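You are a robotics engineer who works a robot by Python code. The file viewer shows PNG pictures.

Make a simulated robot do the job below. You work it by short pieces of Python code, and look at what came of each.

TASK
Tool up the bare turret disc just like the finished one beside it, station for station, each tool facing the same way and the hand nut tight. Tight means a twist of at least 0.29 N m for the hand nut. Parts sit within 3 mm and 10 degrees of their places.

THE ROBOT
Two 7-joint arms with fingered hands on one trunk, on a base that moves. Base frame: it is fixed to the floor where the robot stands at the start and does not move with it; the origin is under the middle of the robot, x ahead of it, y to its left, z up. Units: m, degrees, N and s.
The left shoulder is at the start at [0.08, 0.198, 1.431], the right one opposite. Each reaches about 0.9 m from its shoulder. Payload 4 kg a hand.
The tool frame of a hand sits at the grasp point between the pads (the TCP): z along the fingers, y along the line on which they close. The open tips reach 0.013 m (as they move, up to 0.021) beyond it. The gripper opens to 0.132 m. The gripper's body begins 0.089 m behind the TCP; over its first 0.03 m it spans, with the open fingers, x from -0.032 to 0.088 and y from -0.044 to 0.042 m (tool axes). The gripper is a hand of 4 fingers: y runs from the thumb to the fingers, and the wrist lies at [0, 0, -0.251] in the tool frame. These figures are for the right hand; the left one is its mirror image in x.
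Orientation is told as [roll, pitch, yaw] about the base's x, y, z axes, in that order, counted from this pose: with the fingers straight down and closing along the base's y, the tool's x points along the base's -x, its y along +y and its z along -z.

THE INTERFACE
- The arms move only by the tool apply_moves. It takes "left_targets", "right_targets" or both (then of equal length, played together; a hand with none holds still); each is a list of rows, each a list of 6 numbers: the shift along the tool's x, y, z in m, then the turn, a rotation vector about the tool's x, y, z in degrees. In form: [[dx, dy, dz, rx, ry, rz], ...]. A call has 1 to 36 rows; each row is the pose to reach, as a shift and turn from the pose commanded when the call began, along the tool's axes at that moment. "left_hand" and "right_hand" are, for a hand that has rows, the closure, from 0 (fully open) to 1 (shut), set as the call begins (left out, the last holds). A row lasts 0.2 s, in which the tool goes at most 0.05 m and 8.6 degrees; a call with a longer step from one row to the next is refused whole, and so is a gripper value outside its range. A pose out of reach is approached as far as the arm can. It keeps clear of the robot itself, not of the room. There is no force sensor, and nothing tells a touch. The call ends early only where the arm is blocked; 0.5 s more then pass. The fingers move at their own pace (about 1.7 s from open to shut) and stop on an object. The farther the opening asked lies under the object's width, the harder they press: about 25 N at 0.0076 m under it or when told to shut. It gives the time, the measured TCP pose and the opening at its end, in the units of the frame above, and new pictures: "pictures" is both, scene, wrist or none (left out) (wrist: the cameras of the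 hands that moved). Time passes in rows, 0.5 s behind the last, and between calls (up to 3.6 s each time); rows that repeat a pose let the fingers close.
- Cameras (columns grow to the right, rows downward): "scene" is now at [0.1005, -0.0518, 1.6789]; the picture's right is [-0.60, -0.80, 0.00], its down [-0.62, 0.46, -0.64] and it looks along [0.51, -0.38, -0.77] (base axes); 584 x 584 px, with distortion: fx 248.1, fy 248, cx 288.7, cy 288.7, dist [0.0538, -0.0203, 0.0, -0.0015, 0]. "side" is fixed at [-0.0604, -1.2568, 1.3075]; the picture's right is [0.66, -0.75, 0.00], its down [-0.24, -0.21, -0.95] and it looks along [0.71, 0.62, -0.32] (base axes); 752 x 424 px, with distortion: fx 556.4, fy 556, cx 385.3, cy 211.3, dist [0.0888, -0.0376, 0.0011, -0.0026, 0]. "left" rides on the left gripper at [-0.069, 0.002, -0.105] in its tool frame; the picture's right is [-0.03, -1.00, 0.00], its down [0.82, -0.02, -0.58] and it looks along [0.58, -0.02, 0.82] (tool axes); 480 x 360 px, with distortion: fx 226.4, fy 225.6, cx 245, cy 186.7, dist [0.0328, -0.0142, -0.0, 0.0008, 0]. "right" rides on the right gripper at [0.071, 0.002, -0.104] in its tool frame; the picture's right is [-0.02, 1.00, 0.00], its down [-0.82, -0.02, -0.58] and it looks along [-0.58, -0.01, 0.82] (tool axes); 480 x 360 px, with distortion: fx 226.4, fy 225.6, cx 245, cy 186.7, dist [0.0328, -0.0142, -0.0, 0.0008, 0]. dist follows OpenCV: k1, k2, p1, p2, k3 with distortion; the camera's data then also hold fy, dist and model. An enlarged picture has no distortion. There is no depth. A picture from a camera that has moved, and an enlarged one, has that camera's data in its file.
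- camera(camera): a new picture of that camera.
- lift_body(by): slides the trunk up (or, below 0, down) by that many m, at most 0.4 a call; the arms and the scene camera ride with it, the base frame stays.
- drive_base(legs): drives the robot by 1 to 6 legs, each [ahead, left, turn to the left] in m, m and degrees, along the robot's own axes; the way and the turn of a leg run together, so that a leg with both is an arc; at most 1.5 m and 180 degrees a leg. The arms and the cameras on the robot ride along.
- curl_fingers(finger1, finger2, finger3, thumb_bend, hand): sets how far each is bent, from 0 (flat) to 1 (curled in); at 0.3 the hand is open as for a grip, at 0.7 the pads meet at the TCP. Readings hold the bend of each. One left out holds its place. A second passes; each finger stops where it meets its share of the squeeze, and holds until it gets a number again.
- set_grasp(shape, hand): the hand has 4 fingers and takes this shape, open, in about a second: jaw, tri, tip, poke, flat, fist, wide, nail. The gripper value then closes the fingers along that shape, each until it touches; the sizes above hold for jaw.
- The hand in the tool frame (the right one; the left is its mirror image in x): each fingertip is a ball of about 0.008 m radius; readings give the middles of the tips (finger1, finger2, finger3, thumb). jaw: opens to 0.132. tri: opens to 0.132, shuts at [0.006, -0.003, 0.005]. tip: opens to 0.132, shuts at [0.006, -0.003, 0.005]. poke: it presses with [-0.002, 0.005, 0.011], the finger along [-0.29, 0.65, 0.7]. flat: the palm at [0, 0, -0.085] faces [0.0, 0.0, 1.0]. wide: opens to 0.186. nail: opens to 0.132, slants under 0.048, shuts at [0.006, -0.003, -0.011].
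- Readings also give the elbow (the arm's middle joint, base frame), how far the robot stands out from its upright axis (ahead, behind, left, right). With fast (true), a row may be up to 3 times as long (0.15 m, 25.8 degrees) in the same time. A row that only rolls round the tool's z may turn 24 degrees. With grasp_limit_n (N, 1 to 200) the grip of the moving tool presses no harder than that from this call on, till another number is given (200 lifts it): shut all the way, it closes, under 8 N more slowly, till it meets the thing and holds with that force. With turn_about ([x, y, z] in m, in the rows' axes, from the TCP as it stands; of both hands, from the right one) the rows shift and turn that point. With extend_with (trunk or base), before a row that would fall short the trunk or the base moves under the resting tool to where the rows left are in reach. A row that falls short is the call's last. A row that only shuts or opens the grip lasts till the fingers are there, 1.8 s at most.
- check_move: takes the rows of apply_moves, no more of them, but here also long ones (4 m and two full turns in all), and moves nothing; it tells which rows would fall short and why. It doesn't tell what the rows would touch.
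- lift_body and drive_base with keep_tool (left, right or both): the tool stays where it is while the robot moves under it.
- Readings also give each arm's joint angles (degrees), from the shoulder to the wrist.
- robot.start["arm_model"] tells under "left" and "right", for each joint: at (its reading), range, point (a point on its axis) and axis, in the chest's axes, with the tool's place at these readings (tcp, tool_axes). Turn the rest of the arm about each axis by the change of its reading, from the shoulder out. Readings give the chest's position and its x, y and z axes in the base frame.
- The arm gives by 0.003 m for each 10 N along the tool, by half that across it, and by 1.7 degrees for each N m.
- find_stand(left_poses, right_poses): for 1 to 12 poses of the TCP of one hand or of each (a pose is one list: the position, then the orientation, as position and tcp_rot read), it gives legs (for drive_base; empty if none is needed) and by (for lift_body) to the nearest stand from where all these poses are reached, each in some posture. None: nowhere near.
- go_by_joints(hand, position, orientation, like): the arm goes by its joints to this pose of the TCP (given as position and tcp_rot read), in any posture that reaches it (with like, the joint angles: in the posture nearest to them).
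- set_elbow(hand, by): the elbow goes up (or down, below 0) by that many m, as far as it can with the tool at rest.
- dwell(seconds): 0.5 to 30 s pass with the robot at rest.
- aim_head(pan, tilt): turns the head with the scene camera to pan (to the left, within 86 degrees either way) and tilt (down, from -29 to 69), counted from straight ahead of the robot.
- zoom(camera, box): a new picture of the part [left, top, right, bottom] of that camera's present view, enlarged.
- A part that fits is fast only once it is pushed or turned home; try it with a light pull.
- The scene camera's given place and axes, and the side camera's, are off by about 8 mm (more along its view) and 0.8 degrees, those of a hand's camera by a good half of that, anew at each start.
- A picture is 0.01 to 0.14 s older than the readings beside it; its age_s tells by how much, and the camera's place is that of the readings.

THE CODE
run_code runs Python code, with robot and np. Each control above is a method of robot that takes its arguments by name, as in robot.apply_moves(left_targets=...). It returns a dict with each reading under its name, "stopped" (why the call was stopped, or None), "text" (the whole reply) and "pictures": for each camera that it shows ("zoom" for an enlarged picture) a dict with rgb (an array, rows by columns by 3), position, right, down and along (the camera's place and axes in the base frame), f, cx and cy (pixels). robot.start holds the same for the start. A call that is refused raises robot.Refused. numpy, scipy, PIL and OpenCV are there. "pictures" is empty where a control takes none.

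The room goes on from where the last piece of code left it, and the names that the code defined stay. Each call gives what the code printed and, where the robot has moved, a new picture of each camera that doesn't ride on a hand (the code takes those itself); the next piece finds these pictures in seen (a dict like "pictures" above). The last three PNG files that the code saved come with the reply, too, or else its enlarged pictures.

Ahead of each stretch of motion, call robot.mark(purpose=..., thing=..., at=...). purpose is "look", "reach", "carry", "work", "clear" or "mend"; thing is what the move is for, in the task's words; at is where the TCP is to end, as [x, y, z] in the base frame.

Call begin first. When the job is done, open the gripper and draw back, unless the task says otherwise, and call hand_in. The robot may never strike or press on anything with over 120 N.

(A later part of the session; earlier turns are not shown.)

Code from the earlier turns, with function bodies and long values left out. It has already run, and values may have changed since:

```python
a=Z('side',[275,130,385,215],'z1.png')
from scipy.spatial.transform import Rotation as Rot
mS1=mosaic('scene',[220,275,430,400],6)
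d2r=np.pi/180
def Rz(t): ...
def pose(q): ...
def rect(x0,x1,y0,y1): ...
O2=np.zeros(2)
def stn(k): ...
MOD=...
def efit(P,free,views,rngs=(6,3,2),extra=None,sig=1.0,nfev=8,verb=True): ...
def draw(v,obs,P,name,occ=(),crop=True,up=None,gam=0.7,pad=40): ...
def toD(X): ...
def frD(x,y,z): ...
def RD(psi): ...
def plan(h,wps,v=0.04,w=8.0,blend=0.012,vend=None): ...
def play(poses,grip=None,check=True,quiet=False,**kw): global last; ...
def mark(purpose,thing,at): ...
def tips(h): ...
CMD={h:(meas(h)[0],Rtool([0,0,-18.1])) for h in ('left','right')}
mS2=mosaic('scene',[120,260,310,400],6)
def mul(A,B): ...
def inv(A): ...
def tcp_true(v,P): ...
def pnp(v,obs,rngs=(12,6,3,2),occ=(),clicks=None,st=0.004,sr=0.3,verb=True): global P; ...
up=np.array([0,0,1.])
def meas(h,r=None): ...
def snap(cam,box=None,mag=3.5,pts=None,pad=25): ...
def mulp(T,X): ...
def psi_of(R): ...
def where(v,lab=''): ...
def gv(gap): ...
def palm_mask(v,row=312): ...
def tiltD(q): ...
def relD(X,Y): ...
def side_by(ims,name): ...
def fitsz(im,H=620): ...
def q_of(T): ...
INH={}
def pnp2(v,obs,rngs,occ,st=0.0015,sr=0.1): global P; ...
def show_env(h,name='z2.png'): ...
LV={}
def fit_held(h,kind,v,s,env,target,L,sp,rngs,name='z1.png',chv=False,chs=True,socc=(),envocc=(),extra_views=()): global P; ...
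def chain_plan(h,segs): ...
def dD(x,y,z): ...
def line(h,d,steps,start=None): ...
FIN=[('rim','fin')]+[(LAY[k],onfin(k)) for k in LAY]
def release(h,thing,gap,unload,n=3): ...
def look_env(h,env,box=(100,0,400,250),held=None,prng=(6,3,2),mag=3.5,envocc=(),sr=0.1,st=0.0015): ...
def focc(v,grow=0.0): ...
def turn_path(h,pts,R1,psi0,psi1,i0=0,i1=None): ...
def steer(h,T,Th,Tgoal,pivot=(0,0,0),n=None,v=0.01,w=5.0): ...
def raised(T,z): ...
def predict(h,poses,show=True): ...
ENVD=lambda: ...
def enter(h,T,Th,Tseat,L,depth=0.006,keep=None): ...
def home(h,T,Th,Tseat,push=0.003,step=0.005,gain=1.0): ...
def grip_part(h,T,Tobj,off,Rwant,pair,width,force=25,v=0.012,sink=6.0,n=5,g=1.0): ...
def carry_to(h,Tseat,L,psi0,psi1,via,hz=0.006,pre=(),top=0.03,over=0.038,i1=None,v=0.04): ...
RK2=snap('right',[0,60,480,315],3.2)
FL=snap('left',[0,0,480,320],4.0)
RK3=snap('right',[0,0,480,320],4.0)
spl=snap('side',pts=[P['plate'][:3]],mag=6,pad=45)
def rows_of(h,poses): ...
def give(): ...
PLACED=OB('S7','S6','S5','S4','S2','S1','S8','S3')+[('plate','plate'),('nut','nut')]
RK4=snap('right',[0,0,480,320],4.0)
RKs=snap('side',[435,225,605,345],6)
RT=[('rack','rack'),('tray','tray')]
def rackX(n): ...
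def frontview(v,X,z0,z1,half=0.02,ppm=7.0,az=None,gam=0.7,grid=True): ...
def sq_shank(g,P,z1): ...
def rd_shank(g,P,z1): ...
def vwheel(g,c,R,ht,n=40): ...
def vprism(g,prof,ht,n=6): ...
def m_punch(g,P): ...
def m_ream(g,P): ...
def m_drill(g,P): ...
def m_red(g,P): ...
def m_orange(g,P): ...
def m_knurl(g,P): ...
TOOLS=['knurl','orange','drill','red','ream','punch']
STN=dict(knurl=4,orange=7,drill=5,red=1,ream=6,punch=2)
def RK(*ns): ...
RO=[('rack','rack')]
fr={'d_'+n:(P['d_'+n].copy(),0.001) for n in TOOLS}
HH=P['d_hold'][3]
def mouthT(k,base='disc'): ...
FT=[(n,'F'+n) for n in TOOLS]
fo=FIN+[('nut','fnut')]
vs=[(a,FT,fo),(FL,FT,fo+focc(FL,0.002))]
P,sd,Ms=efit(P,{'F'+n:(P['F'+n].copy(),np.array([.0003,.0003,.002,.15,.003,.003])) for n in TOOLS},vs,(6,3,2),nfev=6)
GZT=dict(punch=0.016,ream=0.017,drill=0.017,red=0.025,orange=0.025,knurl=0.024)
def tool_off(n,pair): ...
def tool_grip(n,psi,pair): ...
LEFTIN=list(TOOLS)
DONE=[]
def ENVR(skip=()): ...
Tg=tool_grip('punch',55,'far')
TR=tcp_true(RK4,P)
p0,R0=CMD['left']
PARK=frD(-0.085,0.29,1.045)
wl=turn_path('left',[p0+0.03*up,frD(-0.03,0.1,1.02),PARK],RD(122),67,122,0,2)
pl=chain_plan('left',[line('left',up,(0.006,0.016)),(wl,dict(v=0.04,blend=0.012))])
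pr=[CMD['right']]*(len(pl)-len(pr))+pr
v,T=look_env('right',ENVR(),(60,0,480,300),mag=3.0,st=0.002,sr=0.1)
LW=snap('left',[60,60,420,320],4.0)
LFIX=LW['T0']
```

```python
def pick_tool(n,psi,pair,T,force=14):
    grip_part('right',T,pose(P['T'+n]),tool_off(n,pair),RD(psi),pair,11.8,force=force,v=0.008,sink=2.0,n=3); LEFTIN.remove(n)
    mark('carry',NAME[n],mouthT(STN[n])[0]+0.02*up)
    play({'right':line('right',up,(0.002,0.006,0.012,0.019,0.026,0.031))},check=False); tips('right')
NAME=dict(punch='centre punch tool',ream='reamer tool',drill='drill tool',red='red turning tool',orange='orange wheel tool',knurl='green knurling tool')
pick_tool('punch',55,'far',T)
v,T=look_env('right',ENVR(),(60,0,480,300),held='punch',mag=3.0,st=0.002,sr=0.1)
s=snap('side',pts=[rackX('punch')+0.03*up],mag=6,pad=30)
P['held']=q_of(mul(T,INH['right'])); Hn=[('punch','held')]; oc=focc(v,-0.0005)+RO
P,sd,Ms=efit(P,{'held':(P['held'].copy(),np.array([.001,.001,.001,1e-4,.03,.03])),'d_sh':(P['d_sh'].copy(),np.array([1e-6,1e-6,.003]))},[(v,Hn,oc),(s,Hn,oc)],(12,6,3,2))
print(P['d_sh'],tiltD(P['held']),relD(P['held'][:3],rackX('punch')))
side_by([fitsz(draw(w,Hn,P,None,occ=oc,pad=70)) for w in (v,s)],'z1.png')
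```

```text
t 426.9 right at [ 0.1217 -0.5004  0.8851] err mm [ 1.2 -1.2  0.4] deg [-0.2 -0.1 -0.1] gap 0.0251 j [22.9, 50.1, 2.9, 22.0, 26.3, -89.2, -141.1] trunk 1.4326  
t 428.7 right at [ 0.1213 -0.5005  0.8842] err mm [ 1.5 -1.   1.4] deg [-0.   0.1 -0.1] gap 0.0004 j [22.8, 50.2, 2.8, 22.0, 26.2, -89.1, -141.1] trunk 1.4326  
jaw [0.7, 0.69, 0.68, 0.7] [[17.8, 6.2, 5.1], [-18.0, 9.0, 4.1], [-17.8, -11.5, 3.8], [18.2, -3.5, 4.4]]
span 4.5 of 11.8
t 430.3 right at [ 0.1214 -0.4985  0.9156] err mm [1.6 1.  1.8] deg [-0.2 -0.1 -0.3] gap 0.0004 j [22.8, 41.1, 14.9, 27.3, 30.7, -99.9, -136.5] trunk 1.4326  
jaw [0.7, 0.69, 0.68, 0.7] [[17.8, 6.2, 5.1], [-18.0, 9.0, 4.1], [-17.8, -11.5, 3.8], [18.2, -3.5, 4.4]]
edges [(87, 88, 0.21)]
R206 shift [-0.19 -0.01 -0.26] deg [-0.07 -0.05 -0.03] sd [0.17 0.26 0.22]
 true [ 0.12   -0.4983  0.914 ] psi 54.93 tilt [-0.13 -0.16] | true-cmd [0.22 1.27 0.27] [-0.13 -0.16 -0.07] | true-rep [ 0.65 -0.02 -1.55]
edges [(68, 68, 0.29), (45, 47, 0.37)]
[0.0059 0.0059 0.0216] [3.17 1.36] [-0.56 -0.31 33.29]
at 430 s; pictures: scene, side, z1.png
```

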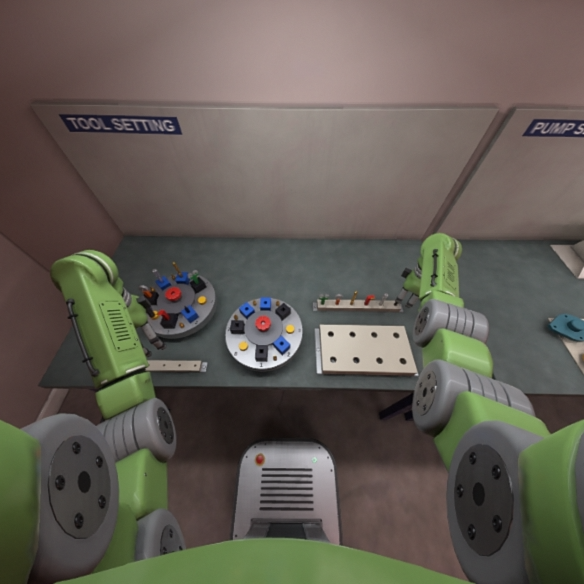

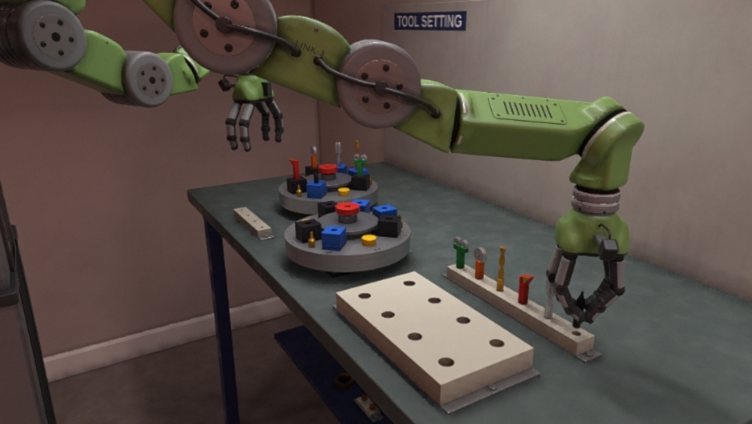

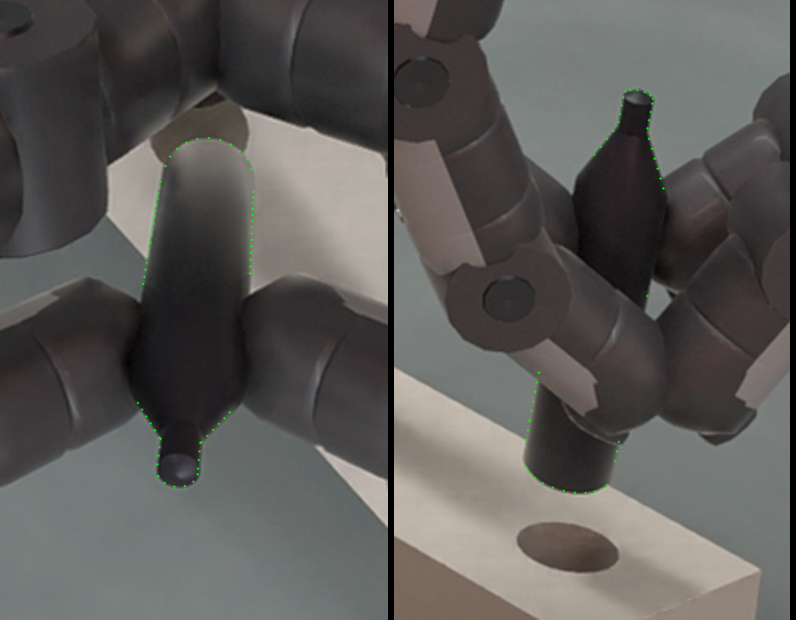

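```python
LT=0.0218; P['d_sh'][2]=LT; INH['right']=mul(inv(T),pose(P['held'])); print(INH['right'][0])
def look_tool(n,side=True,left=False,rngs=(6,3,2),sp=None,box=(60,0,420,315),chv=False,chs=False):
    k=STN[n]; M=mouthT(k)[0]; rnd=n in('punch','ream','drill'); sp=sp or (.0012,.0012,.0015,1e-4 if rnd else .03,.03,.03)
    v,T=look_env('right',ENVD(),box,held=n,mag=3.5,sr=0.12,st=0.002); c=mul(T,INH['right'])[0]
    s=snap('side',pts=[c-0.025*up,c+0.07*up],mag=6,pad=14) if side else None; LV['side']=s; ex=[]
    if left:
        Lp=snap('left',pts=[M,frD(0,0,0.92),M+0.05*up],mag=6,pad=16); Lp['T0']=LFIX
        pnp2(Lp,ENVD(),(5,3,2),focc(v,0.002)+focc(Lp,0.002)+[(n,mul(T,INH['right']))],st=0.001,sr=0.05); palm_mask(Lp,309); ex=[Lp]; LV['leftv']=Lp
    return fit_held('right',n,v,s,ENVD(),M,LT,sp,rngs,chv=chv,chs=chs,extra_views=ex)
def tool_seat(n,yaw=None):
    M=mouthT(STN[n]); R=M[1] if yaw is None else Rz(yaw); return (M[0],R),(M[0]-0.002*up,R)
TM,TS=tool_seat('punch',P['held'][3]-np.radians(55))
ps,Tt=carry_to('right',TM,LT,55,0,[(0.07,-0.42,0.962),(-0.04,-0.19,0.998)],top=0.012,over=0.024,hz=0.007)
print(np.array([toD(p[0]) for p in ps]).round(3))
play({'right':ps}); tips('right')
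T,Th,tip=look_tool('punch'); show_env('right')
```

```text
[-0.0163 -0.0002  0.019 ]
predict end [ -35.  -18.   72.   42.   41. -123.  -12.] min x3 0.006 j7 -134.0 -7.0 j6 135.0
16 every row is in reach
[[ 0.117 -0.495  0.927]
 [ 0.099 -0.466  0.941]
 [ 0.081 -0.437  0.954]
 [ 0.063 -0.406  0.964]
 [ 0.047 -0.373  0.969]
 [ 0.031 -0.339  0.975]
 [ 0.016 -0.306  0.98 ]
 [-0.    -0.273  0.985]
 [-0.016 -0.24   0.99 ]
 [-0.032 -0.206  0.995]
 [-0.045 -0.172  0.999]
 [-0.056 -0.136  1.   ]
 [-0.066 -0.1    1.001]
 [-0.076 -0.066  1.   ]
 [-0.078 -0.061  0.985]
 [-0.078 -0.061  0.978]]
t 434.5 right at [-0.0766 -0.0607  0.9789] err mm [1.3 0.3 1.1] deg [-0.1 -0.   0. ] gap 0.0003 j [-34.2, -20.2, 79.3, 40.3, 44.5, -128.7, -9.5] trunk 1.4312  
jaw [0.7, 0.69, 0.68, 0.7] [[17.8, 6.2, 5.1], [-18.0, 9.0, 4.1], [-17.8, -11.5, 3.8], [18.2, -3.5, 4.4]]
edges [(469, 486, 0.51)]
R208 shift [-0.42  0.07 -0.14] deg [-0.24 -0.01  0.19] sd [0.18 0.21 0.08]
 true [-0.0764 -0.0601  0.9769] psi 0.08 tilt [-3.27  1.64] | true-cmd [ 1.48  0.91 -0.76] [-0.13 -0.19  0.11] | true-rep [-0.79  0.25 -0.55]
edges [(67, 67, 0.38), (67, 72, 0.61)]
held: yaw 35.04 tilt [-0.77 -0.05] base-target [ 1.93  0.7  27.58] tip-target [1.94 0.41 5.78] sd [0.06 0.04 0.12] [0.01 0.09 0.13]
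in tool [-16.67  -0.35  19.49] moved [-0.4  -0.16  0.51]
at 435 s; pictures: scene, side, z1.png, z2.png
```

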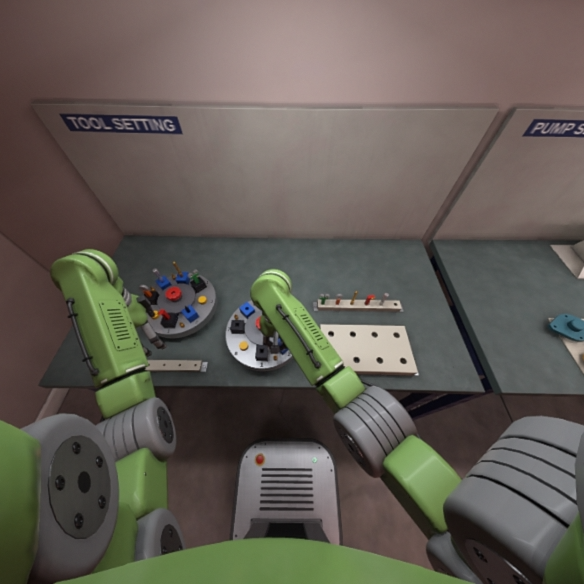

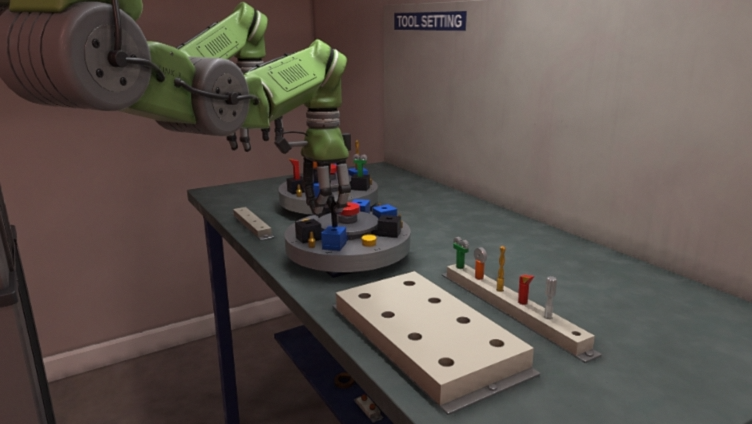

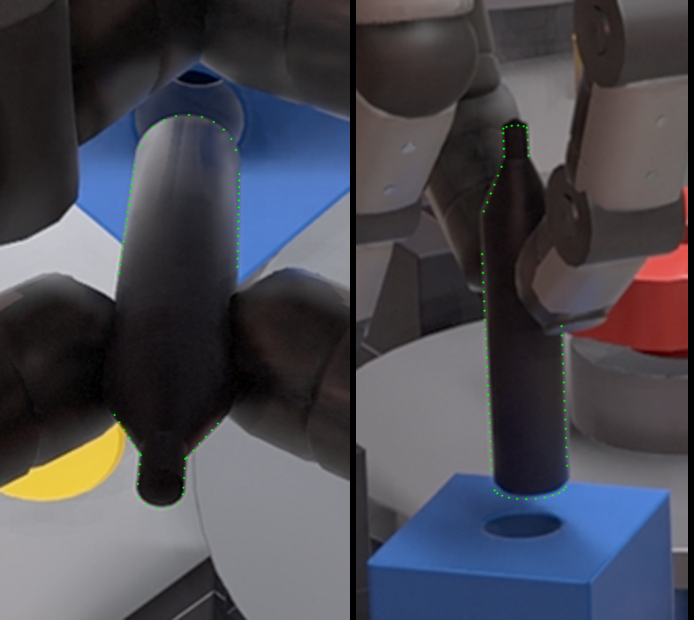

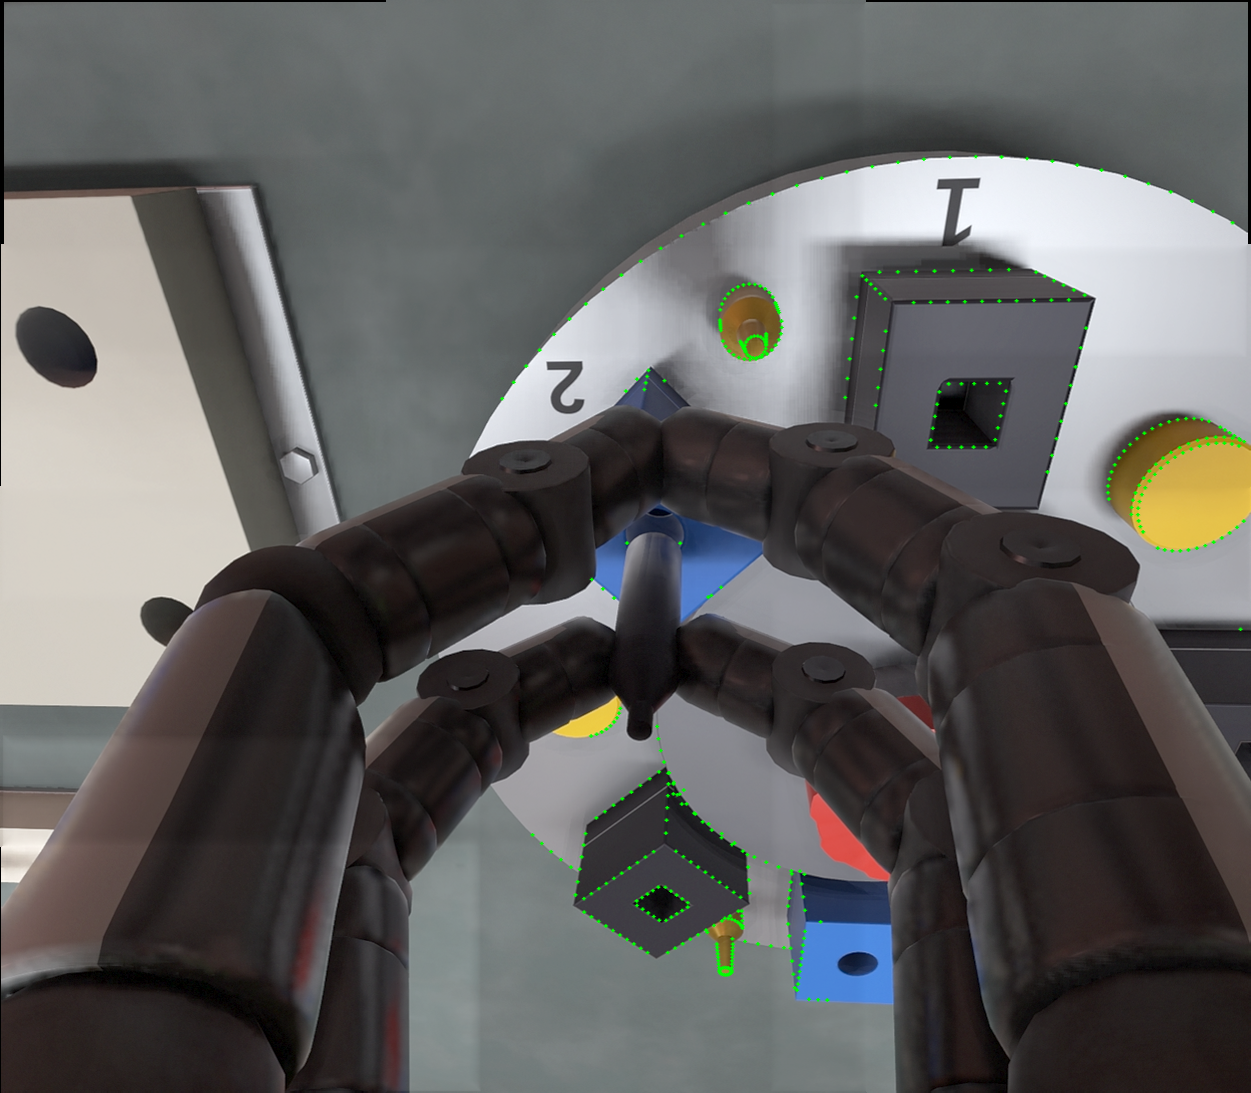

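```python
def tool_insert(n,T,Th,TM,TS,left=False,side=True,push=0.002):
    M=TM[0]; tip=mulp(Th,[0,0,-LT]); e=(tip-M)[:2]; ang=Rot.from_matrix(Th[1].T@TM[1]).magnitude()/d2r
    if np.linalg.norm(e)>0.0005 or ang>1.0 or (tip-M)[2]>0.004:
        play({'right':steer('right',T,Th,raised(TM,LT+0.0022),(0,0,-LT),v=0.006)})
        T,Th,tip=look_tool(n,side,left)
    enter('right',T,Th,TM,LT,depth=0.005,keep=(tip-M)[2]*0.7)
    T,Th,tip=look_tool(n,side,left)
    if (tip-M)[2]>-0.003: print('NOT IN'); return T,Th,tip,False
    home('right',T,Th,TS,push=push,step=0.005); tips('right')
    T,Th,tip=look_tool(n,side,left); print('above seat mm %.2f'%((Th[0]-TS[0])[2]*1e3))
    return T,Th,tip,True
TM,TS=tool_seat('punch',P['held'][3])
T,Th,tip,ok=tool_insert('punch',T,Th,TM,TS)
```

```text
t 435.3 right at [-0.0792 -0.0631  0.9752] err mm [ 0.6 -1.1  1. ] deg [-0.2  0.1  0.1] gap 0.0003 j [-33.9, -21.5, 79.4, 41.3, 44.7, -127.9, -10.2] trunk 1.4312  
edges [(459, 481, 0.49)]
R210 shift [-0.37  0.04 -0.16] deg [-0.21 -0.01  0.13] sd [0.17 0.19 0.08]
 true [-0.0792 -0.062   0.9737] psi 0.10 tilt [-2.49  1.66] | true-cmd [ 0.59 -0.03 -0.48] [-0.12 -0.21  0.13] | true-rep [-0.67 -0.42 -0.63]
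edges [(65, 66, 0.43), (68, 72, 0.54)]
held: yaw 35.06 tilt [-0.01 -0.14] base-target [-0.93 -0.94 24.49] tip-target [-0.88 -0.94  2.69] sd [0.06 0.04 0.12] [0.01 0.1  0.15]
in tool [-16.61  -0.37  19.28] moved [ 0.05 -0.03 -0.21]
t 436.6 right at [-0.0786 -0.06    0.9672] err mm [0.2 1.  0.7] deg [-0.4  0.1  0. ] gap 0.0003 j [-34.0, -20.6, 77.7, 41.2, 43.7, -126.4, -11.1] trunk 1.4312  
edges [(442, 463, 0.44)]
R212 shift [-0.21 -0.01 -0.01] deg [-0.13  0.03  0.07] sd [0.16 0.17 0.07]
 true [-0.0779 -0.0605  0.9656] psi 0.12 tilt [-2.66  1.78] | true-cmd [ 0.9   0.45 -0.94] [-0.3  -0.24  0.16] | true-rep [-0.25 -0.26 -0.62]
edges [(52, 52, 0.47), (54, 56, 0.34)]
held: yaw 35.07 tilt [-0.14 -0.28] base-target [ 0.44  0.47 16.15] tip-target [ 0.55  0.42 -5.65] sd [0.07 0.05 0.13] [0.01 0.11 0.18]
in tool [-16.74  -0.31  19.48] moved [-0.13  0.06  0.2 ]
t 438.1 right at [-0.0779 -0.0611  0.9488] err mm [1.4 0.4 2.4] deg [-0.3 -0.1  0. ] gap 0.0003 j [-33.9, -19.8, 74.5, 41.5, 41.5, -122.8, -13.4] trunk 1.4313  
jaw [0.7, 0.7, 0.68, 0.7] [[17.8, 6.2, 5.1], [-18.0, 9.0, 4.1], [-17.8, -11.5, 3.8], [18.2, -3.5, 4.4]]
edges [(420, 441, 0.45)]
R214 shift [-0.34  0.06 -0.13] deg [-0.19 -0.04  0.03] sd [0.13 0.15 0.07]
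 true [-0.0778 -0.0612  0.9464] psi 0.11 tilt [-2.64  1.64] | true-cmd [1.41 0.28 0.03] [-0.29 -0.38  0.15] | true-rep [-0.7   0.5  -2.19]
edges [(28, 28, 0.19), (29, 31, 0.17)]
held: yaw 35.07 tilt [-0.44 -0.76] base-target [ 0.76 -0.37 -2.49] tip-target [  1.05  -0.54 -24.28] sd [0.17 0.13 0.11] [0.01 0.25 0.35]
in tool [-16.93  -0.55  18.98] moved [-0.19 -0.23 -0.5 ]
above seat mm -0.49
at 438 s; pictures: scene, side, z1.png
```

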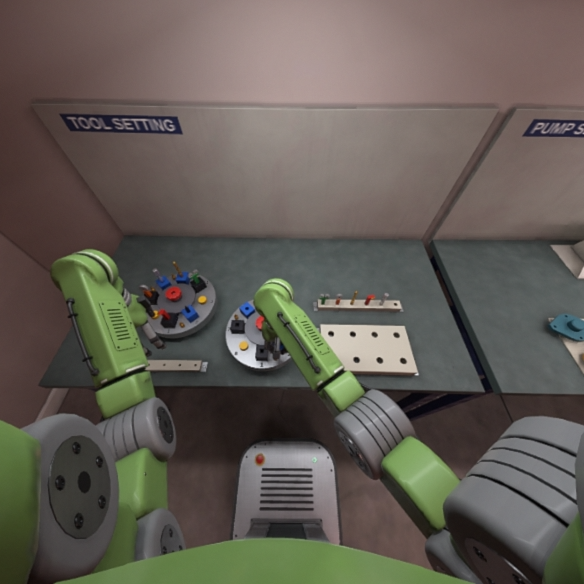

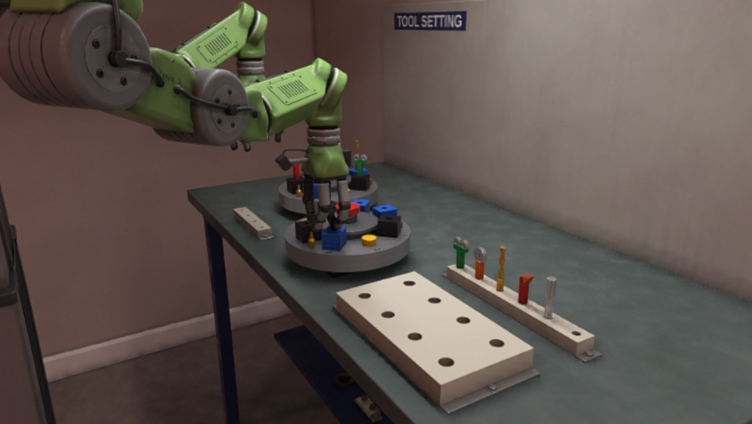

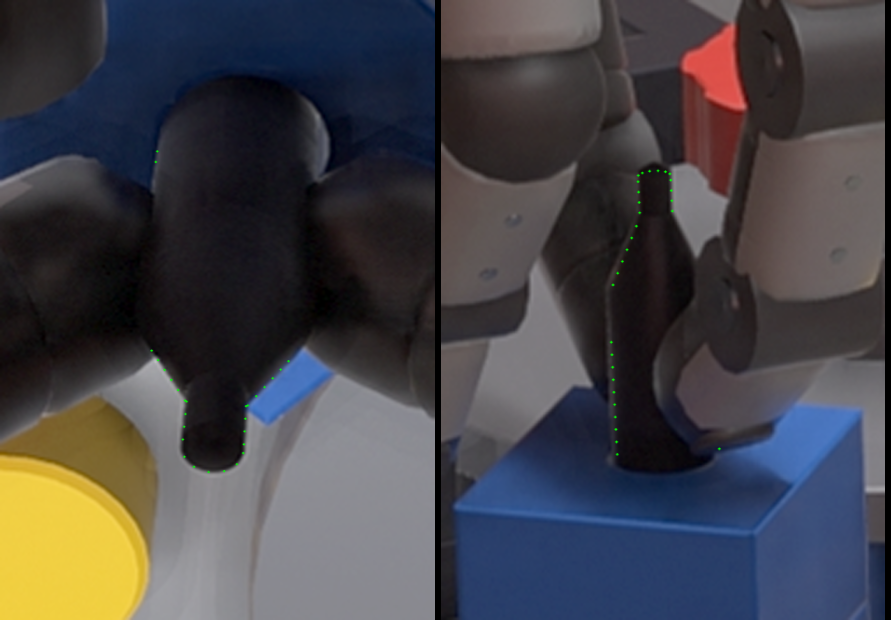

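```python
def tool_done(n,T,TS,gap=0.024,unload=0.0015):
    global PLACED
    P['T'+n]=q_of(TS); DONE.append(n); PLACED=PLACED+[(n,'T'+n)]
    release('right',NAME[n],gap,(0,0,unload),n=3); tips('right')
    CMD['right']=(0.5*(meas('right')[0]+dD(0,0,-0.001)+T[0]),CMD['right'][1])
def reach_tool(n,psi0,psi1,pair,via,top,hz=0.010,i1=None):
    Tg=tool_grip(n,psi1,pair); p0,Rc=CMD['right']; ztop=P['T'+n][2]+dict(punch=.038,ream=.068,drill=.084,red=.055,orange=.06,knurl=.059)[n]
    over=np.r_[Tg[0][:2],ztop+0.027]
    pts=[p0+top*up]+[frD(*w) for w in via]+[over]
    wp=turn_path('right',pts,Tg[1],psi0,psi1,0,len(pts)-1 if i1 is None else i1)
    ps=chain_plan('right',[line('right',up,[z for z in (0.006,0.018,0.034) if z<top-0.008]),(wp,dict(v=0.042,blend=0.008))])
    ps=ps[:-1]; H=over[2]-Tg[0][2]-hz; k=max(2,int(np.ceil(H/0.016)))
    ps+=[(over-H*f*up,Tg[1]) for f in list((np.arange(k)+0.35)/k*0.97)+[1.0]]
    qs=predict('right',ps+[Tg]); t=robot.check_move(right_targets=rows_of('right',ps+[Tg]))['text'].split('\n')[0]; print(len(ps),t[:300]); print('max j3',qs[:,2].max().round())
    if 'every' not in t: raise RuntimeError('reach')
    return ps,Tg
tool_done('punch',T,TS)
ps,Tg=reach_tool('ream',0,-90,'near',[(-0.01,-0.22,0.99),(0.09,-0.42,0.965)],top=0.044)
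print(np.array([np.r_[toD(p[0]),psi_of(p[1])] for p in ps]).round(3))
```

```text
t 439.1 right at [-0.0782 -0.0613  0.9492] err mm [1.1 0.2 1.3] deg [-0.3  0.   0. ] gap 0.0249 j [-33.8, -19.9, 74.6, 41.4, 41.6, -123.0, -13.3] trunk 1.4312  
jaw [0.63, 0.62, 0.62, 0.63] [[18.4, 20.5, 4.8], [-17.2, 20.7, 4.6], [-17.4, -21.1, 5.3], [18.2, -19.9, 4.9]]
predict end [ 18.  43.  17.  15.  26. -89.   9.] min x3 0.011 j7 -13.0 15.0 j6 131.0
21 every row is in reach
max j3 84.0
[[ -0.078  -0.061   0.953  -0.026]
 [ -0.078  -0.061   0.965  -0.026]
 [ -0.078  -0.061   0.981  -0.026]
 [ -0.075  -0.069   0.991  -1.512]
 [ -0.06   -0.102   0.991  -9.047]
 [ -0.046  -0.137   0.991 -16.581]
 [ -0.031  -0.171   0.99  -24.114]
 [ -0.016  -0.206   0.99  -31.645]
 [ -0.     -0.239   0.988 -39.177]
 [  0.016  -0.273   0.983 -46.709]
 [  0.033  -0.306   0.979 -54.24 ]
 [  0.05   -0.339   0.975 -61.77 ]
 [  0.066  -0.373   0.971 -69.298]
 [  0.083  -0.406   0.967 -76.827]
 [  0.107  -0.432   0.961 -84.354]
 [  0.124  -0.444   0.958 -88.495]
 [  0.13   -0.448   0.951 -90.   ]
 [  0.13   -0.448   0.936 -90.   ]
 [  0.13   -0.448   0.921 -90.   ]
 [  0.13   -0.448   0.906 -90.   ]
 [  0.13   -0.448   0.894 -90.   ]]
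at 439 s; pictures: scene, side
```

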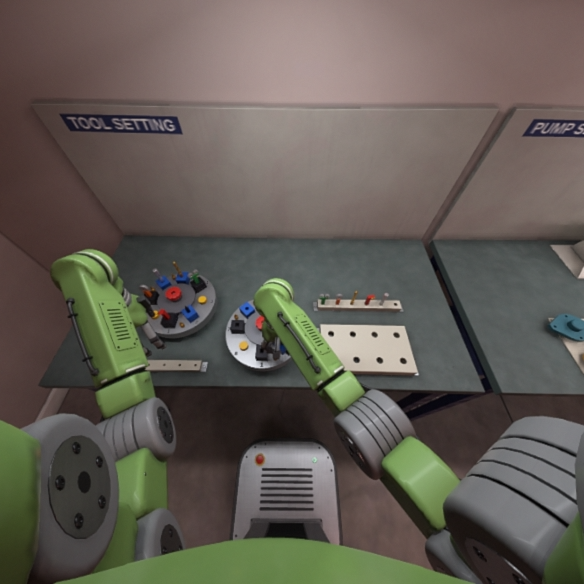

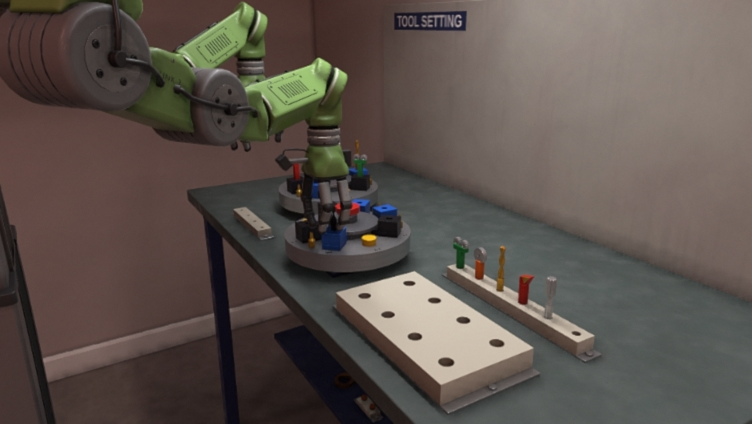

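```python
mark('reach',NAME['ream'],Tg[0])
play({'right':ps},{'right':gv(0.034)})
v,T=look_env('right',ENVR(),(30,0,450,315),mag=3.0,st=0.002,sr=0.1); show_env('right','z1.png'); print('to grip',relD(Tg[0],T[0]))
```

```text
t 444.5 right at [ 0.1289 -0.4494  0.8954] err mm [-1.2 -1.6  1.7] deg [-0.2  0.3  0. ] gap 0.0344 j [17.7, 38.6, 24.3, 14.5, 27.3, -92.4, 10.4] trunk 1.4277  
edges [(185, 193, 0.49)]
R216 shift [ 0.17 -0.16  0.1 ] deg [ 0.16 -0.05 -0.07] sd [0.09 0.14 0.09]
 true [ 0.1288 -0.4486  0.8946] psi -89.91 tilt [-0.16  0.38] | true-cmd [-1.33 -0.77  0.83] [-0.16  0.38  0.09] | true-rep [1.01 0.6  0.11]
to grip [  1.33   0.77 -10.83]
at 445 s; pictures: scene, side, z1.png
```

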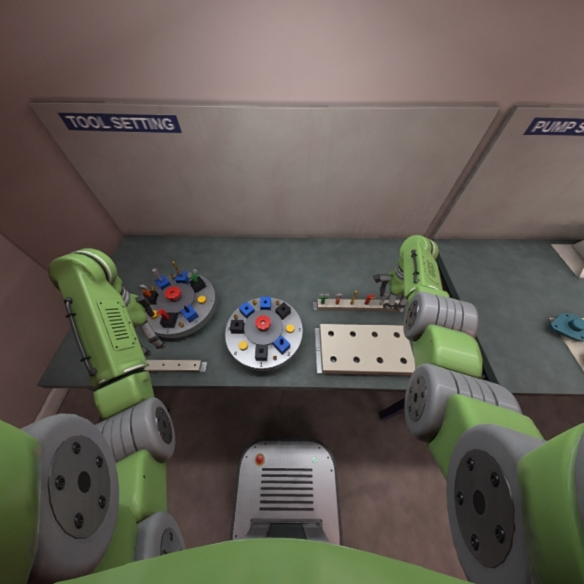

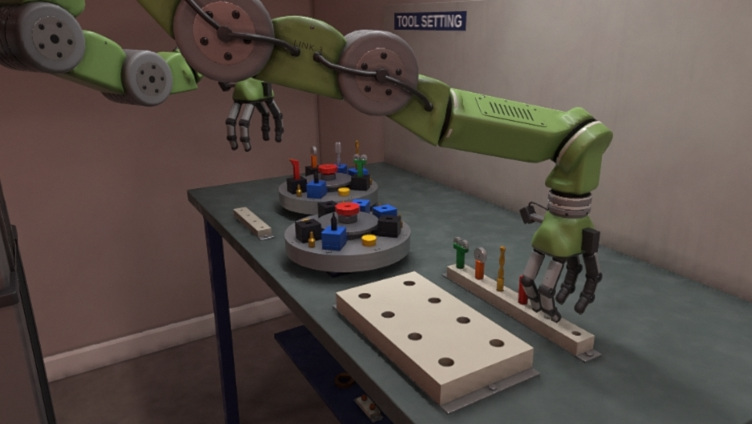

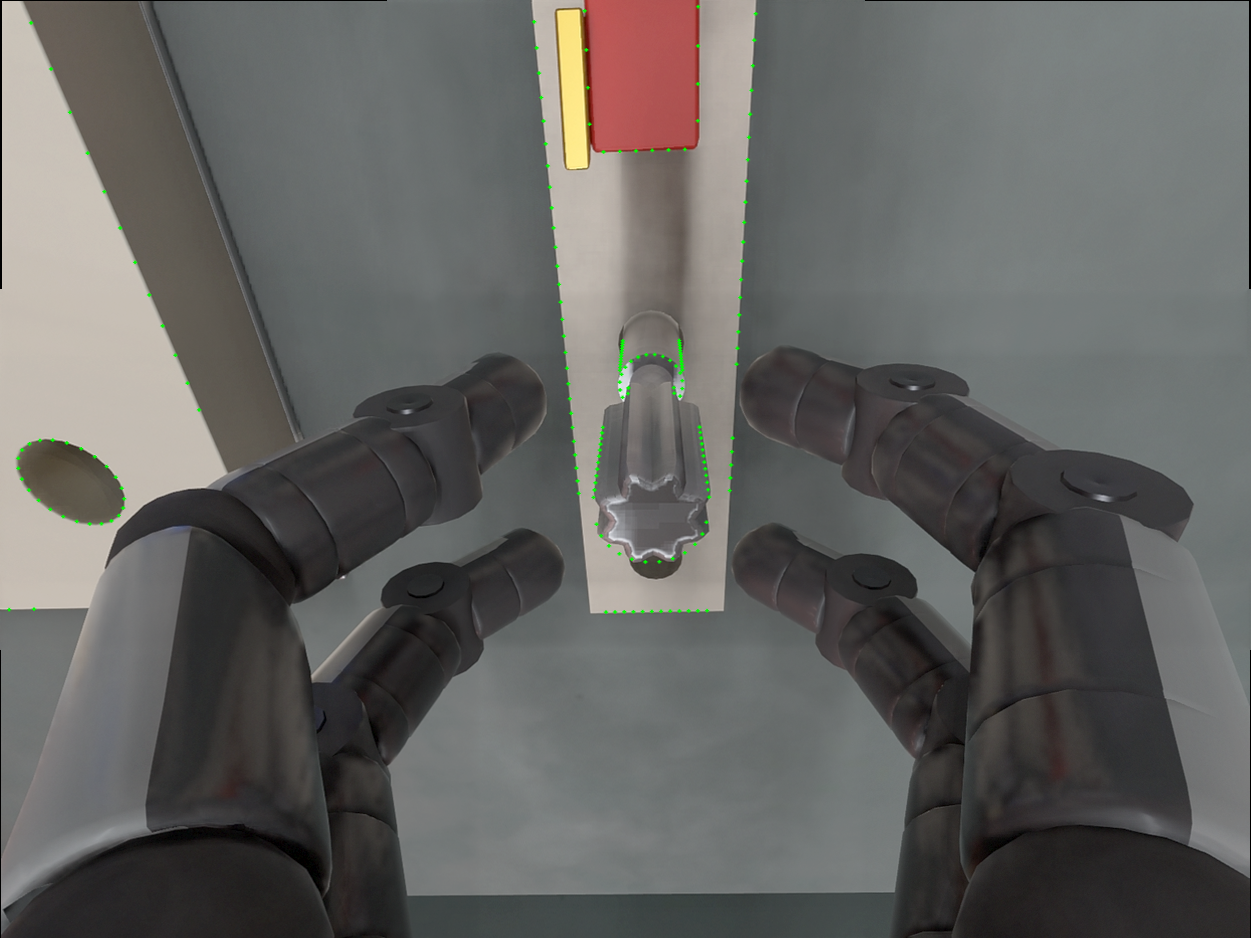

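```python
P['d_ream']=np.array([.023,.0041,.040,.0079,.068])
def m_ream(g,P):
    z1,rn,z2,R,z3=P['d_ream']; r=P['d_sh'][1]; rd_shank(g,P,z1-0.002); g.circ([0,0,z1],r-.0002,24); g.sil(O2,z1,z2,rn,n=6)
    rc=0.0011; t=np.radians(22.5+45*np.arange(8)); C=(R-rc)*np.stack([np.cos(t),np.sin(t)],1); d=-g.e[:2]/np.linalg.norm(g.e[:2])
    ang=[(d[0]*(c-g.e[:2])[1]-d[1]*(c-g.e[:2])[0])/np.linalg.norm(c-g.e[:2]) for c in C]
    for sg,i in ((1,int(np.argmax(ang))),(-1,int(np.argmin(ang)))):
        u=C[i]-g.e[:2]; u/=np.linalg.norm(u); c=C[i]+sg*rc*np.array([-u[1],u[0]]); g.seg([*c,z2-0.002],[*c,z3],14)
    for c,a in zip(C,t):
        aa=a+np.radians([-45,0,45]); N=np.stack([np.cos(aa),np.sin(aa),0*aa],1); X=np.r_[c,z3-0.0008]+(rc-0.0001)*N; g.add(X,np.stack([-np.sin(aa),np.cos(aa),0*aa],1),((g.e-X)*N).sum(1)<0)
    g.scyl(O2,rn-.0002,z1,z2); g.scyl(O2,R-.0012,z2,z3-.001)
MOD['ream']=m_ream
P,sd,Ms=efit(P,{'d_ream':(P['d_ream'].copy(),0.0005)},[(v,RK('ream'),RO+focc(v)),(spl,RK('ream'),RO),(RK4,RK('ream'),RO+focc(RK4))],(4,2)); print(P['d_ream'])
def pick_tool(n,psi,pair,T,force=14):
    grip_part('right',T,pose(P['T'+n]),tool_off(n,pair),RD(psi),pair,11.8,force=force,v=0.008,sink=4.0,n=4); LEFTIN.remove(n)
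    mark('carry',NAME[n],mouthT(STN[n])[0]+0.02*up)
    play({'right':line('right',up,(0.002,0.006,0.012,0.019,0.026,0.031))},check=False); tips('right')
    v,T=look_env('right',ENVR(),(30,0,450,315),held=n,mag=3.0,st=0.002,sr=0.1); c=mul(T,INH['right'])[0]
    s=snap('side',pts=[c-0.025*up,c+0.075*up],mag=6,pad=18); rnd=n in('punch','drill')
    return fit_held('right',n,v,s,ENVR(),rackX(n),LT,(.001,.001,.0015,1e-4 if rnd else .03,.03,.03),(12,6,3,2),chs=False)
T,Th,tip=pick_tool('ream',-90,'near',T)
```

```text
edges [(76, 84, 0.67), (78, 95, 0.5), (24, 27, 0.61)]
[0.0229 0.0042 0.04   0.0079 0.0682]
t 446.2 right at [ 0.1305 -0.4472  0.8856] err mm [-0.9 -0.2  2.7] deg [0.1 0.1 0. ] gap 0.0344 j [17.7, 39.8, 21.2, 15.8, 27.5, -91.1, 9.7] trunk 1.426  
t 448.3 right at [ 0.1315 -0.4468  0.8838] err mm [1.3 1.  0.1] deg [ 0.2 -0.3 -0.1] gap 0.0053 j [17.7, 39.8, 21.1, 15.8, 27.4, -91.1, 9.7] trunk 1.426  
jaw [0.68, 0.71, 0.71, 0.67] [[17.7, 10.3, 5.3], [-17.8, 5.4, 4.3], [-18.2, -6.1, 4.0], [18.4, -10.8, 5.2]]
span 5.1 of 11.8
t 449.9 right at [ 0.1311 -0.448   0.9169] err mm [ 0.9 -0.3  2.2] deg [ 0.2 -0.3 -0.1] gap 0.0046 j [17.8, 34.6, 30.0, 18.0, 30.7, -98.9, 13.0] trunk 1.4241  
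jaw [0.69, 0.71, 0.71, 0.68] [[17.7, 10.3, 5.3], [-17.7, 4.2, 4.2], [-17.6, -4.7, 3.9], [18.4, -10.8, 5.2]]
edges [(93, 93, 0.29)]
R217 shift [-0.14  0.05  0.07] deg [ 0.04  0.07 -0.02] sd [0.16 0.17 0.13]
 true [ 0.1309 -0.4474  0.9156] psi -89.90 tilt [ 0.26 -0.28] | true-cmd [0.81 0.36 0.86] [ 0.26 -0.28  0.1 ] | true-rep [0.75 1.   0.13]
edges [(71, 79, 0.25), (45, 55, 0.42)]
held: yaw 90.30 tilt [ 1.   -0.22] base-target [ 0.87 -0.93 31.36] tip-target [ 0.95 -0.55  9.57] sd [0.06 0.05 0.11] [0.71 0.09 0.07]
in tool [16.61 -0.02 22.57] moved [-1.39 -0.02  0.57]
at 450 s; pictures: scene, side, z1.png
```

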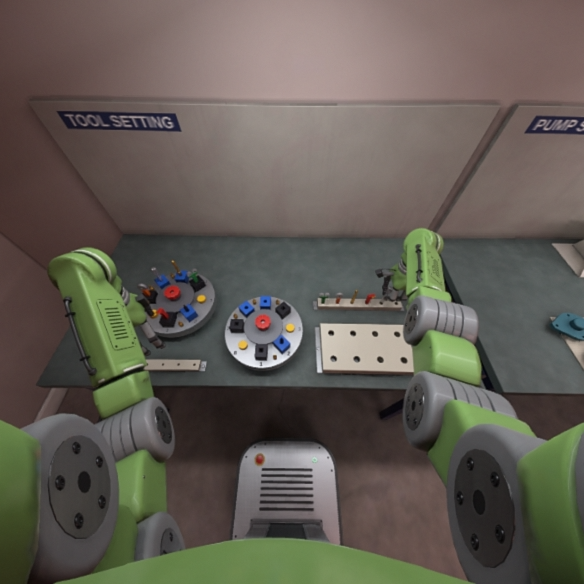

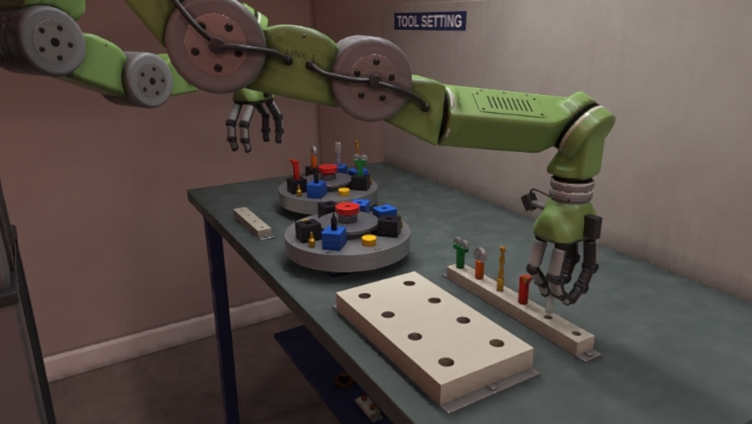

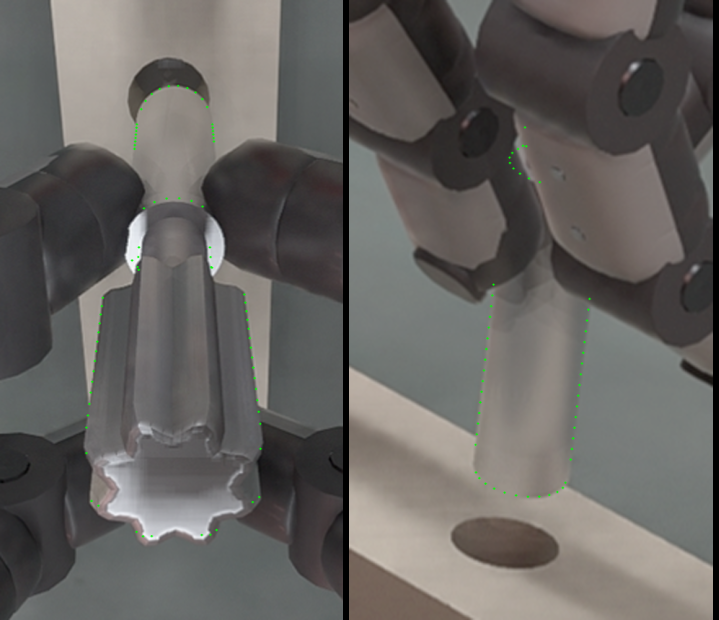

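```python
TM,TS=tool_seat('ream')
ps,Tt=carry_to('right',TM,LT,-90,45,[(0.075,-0.42,0.975),(0.06,-0.15,1.003)],top=0.022,over=0.022,hz=0.006)
print(np.array([np.r_[toD(p[0]),psi_of(p[1])] for p in ps]).round(3))
play({'right':ps}); tips('right')
T,Th,tip=look_tool('ream',left=True); show_env('right')
```

```text
predict end [ -36.   49.   15.   22.   31. -101.  -67.] min x3 0.073 j7 -67.0 15.0 j6 128.0
20 every row is in reach
[[  0.129  -0.447   0.932 -90.   ]
 [  0.108  -0.436   0.952 -82.959]
 [  0.082  -0.424   0.97  -75.07 ]
 [  0.074  -0.397   0.977 -67.18 ]
 [  0.072  -0.363   0.981 -59.29 ]
 [  0.07   -0.33    0.984 -51.4  ]
 [  0.068  -0.297   0.988 -43.51 ]
 [  0.066  -0.264   0.991 -35.62 ]
 [  0.065  -0.231   0.995 -27.73 ]
 [  0.063  -0.198   0.998 -19.84 ]
 [  0.061  -0.165   1.001 -11.95 ]
 [  0.061  -0.132   1.003  -4.06 ]
 [  0.063  -0.099   1.003   3.83 ]
 [  0.065  -0.066   1.003  11.72 ]
 [  0.067  -0.032   1.002  19.61 ]
 [  0.069   0.001   1.002  27.5  ]
 [  0.071   0.034   1.002  35.39 ]
 [  0.073   0.067   1.001  43.28 ]
 [  0.074   0.074   0.988  44.798]
 [  0.074   0.074   0.98   44.798]]
t 455.0 right at [0.0761 0.0735 0.9817] err mm [ 2.3 -0.2  1.6] deg [-0.  -0.5 -0.5] gap 0.0046 j [-35.9, 44.0, 24.7, 21.4, 34.4, -107.8, -63.7] trunk 1.4207  
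jaw [0.69, 0.71, 0.71, 0.68] [[17.7, 10.3, 5.3], [-17.7, 4.2, 4.2], [-17.6, -4.7, 3.9], [18.4, -10.8, 5.2]]
edges [(427, 459, 0.54)]
R219 shift [-0.12 -0.08 -0.02] deg [-0.06 -0.02 -0.  ] sd [0.15 0.15 0.09]
 true [0.0754 0.0739 0.9804] psi 44.50 tilt [ 0.67 -1.07] | true-cmd [1.6  0.22 0.37] [ 0.11 -0.58 -0.3 ] | true-rep [-0.65 -1.17 -0.95]
edges [(170, 443, 0.86)]
L221 shift [ 0.36  0.07 -0.91] deg [ 0.02  0.01 -0.01] sd [0.34 0.33 0.42]
edges [(69, 78, 0.36), (109, 117, 0.37), (41, 47, 0.71)]
held: yaw -135.30 tilt [-0.15  0.08] base-target [ 1.94  0.5  28.62] tip-target [1.91 0.44 6.82] sd [0.05 0.04 0.09] [0.01 0.06 0.09]
in tool [16.35 -0.03 21.98] moved [-0.26 -0.   -0.58]
at 455 s; pictures: scene, side, z1.png, z2.png
```

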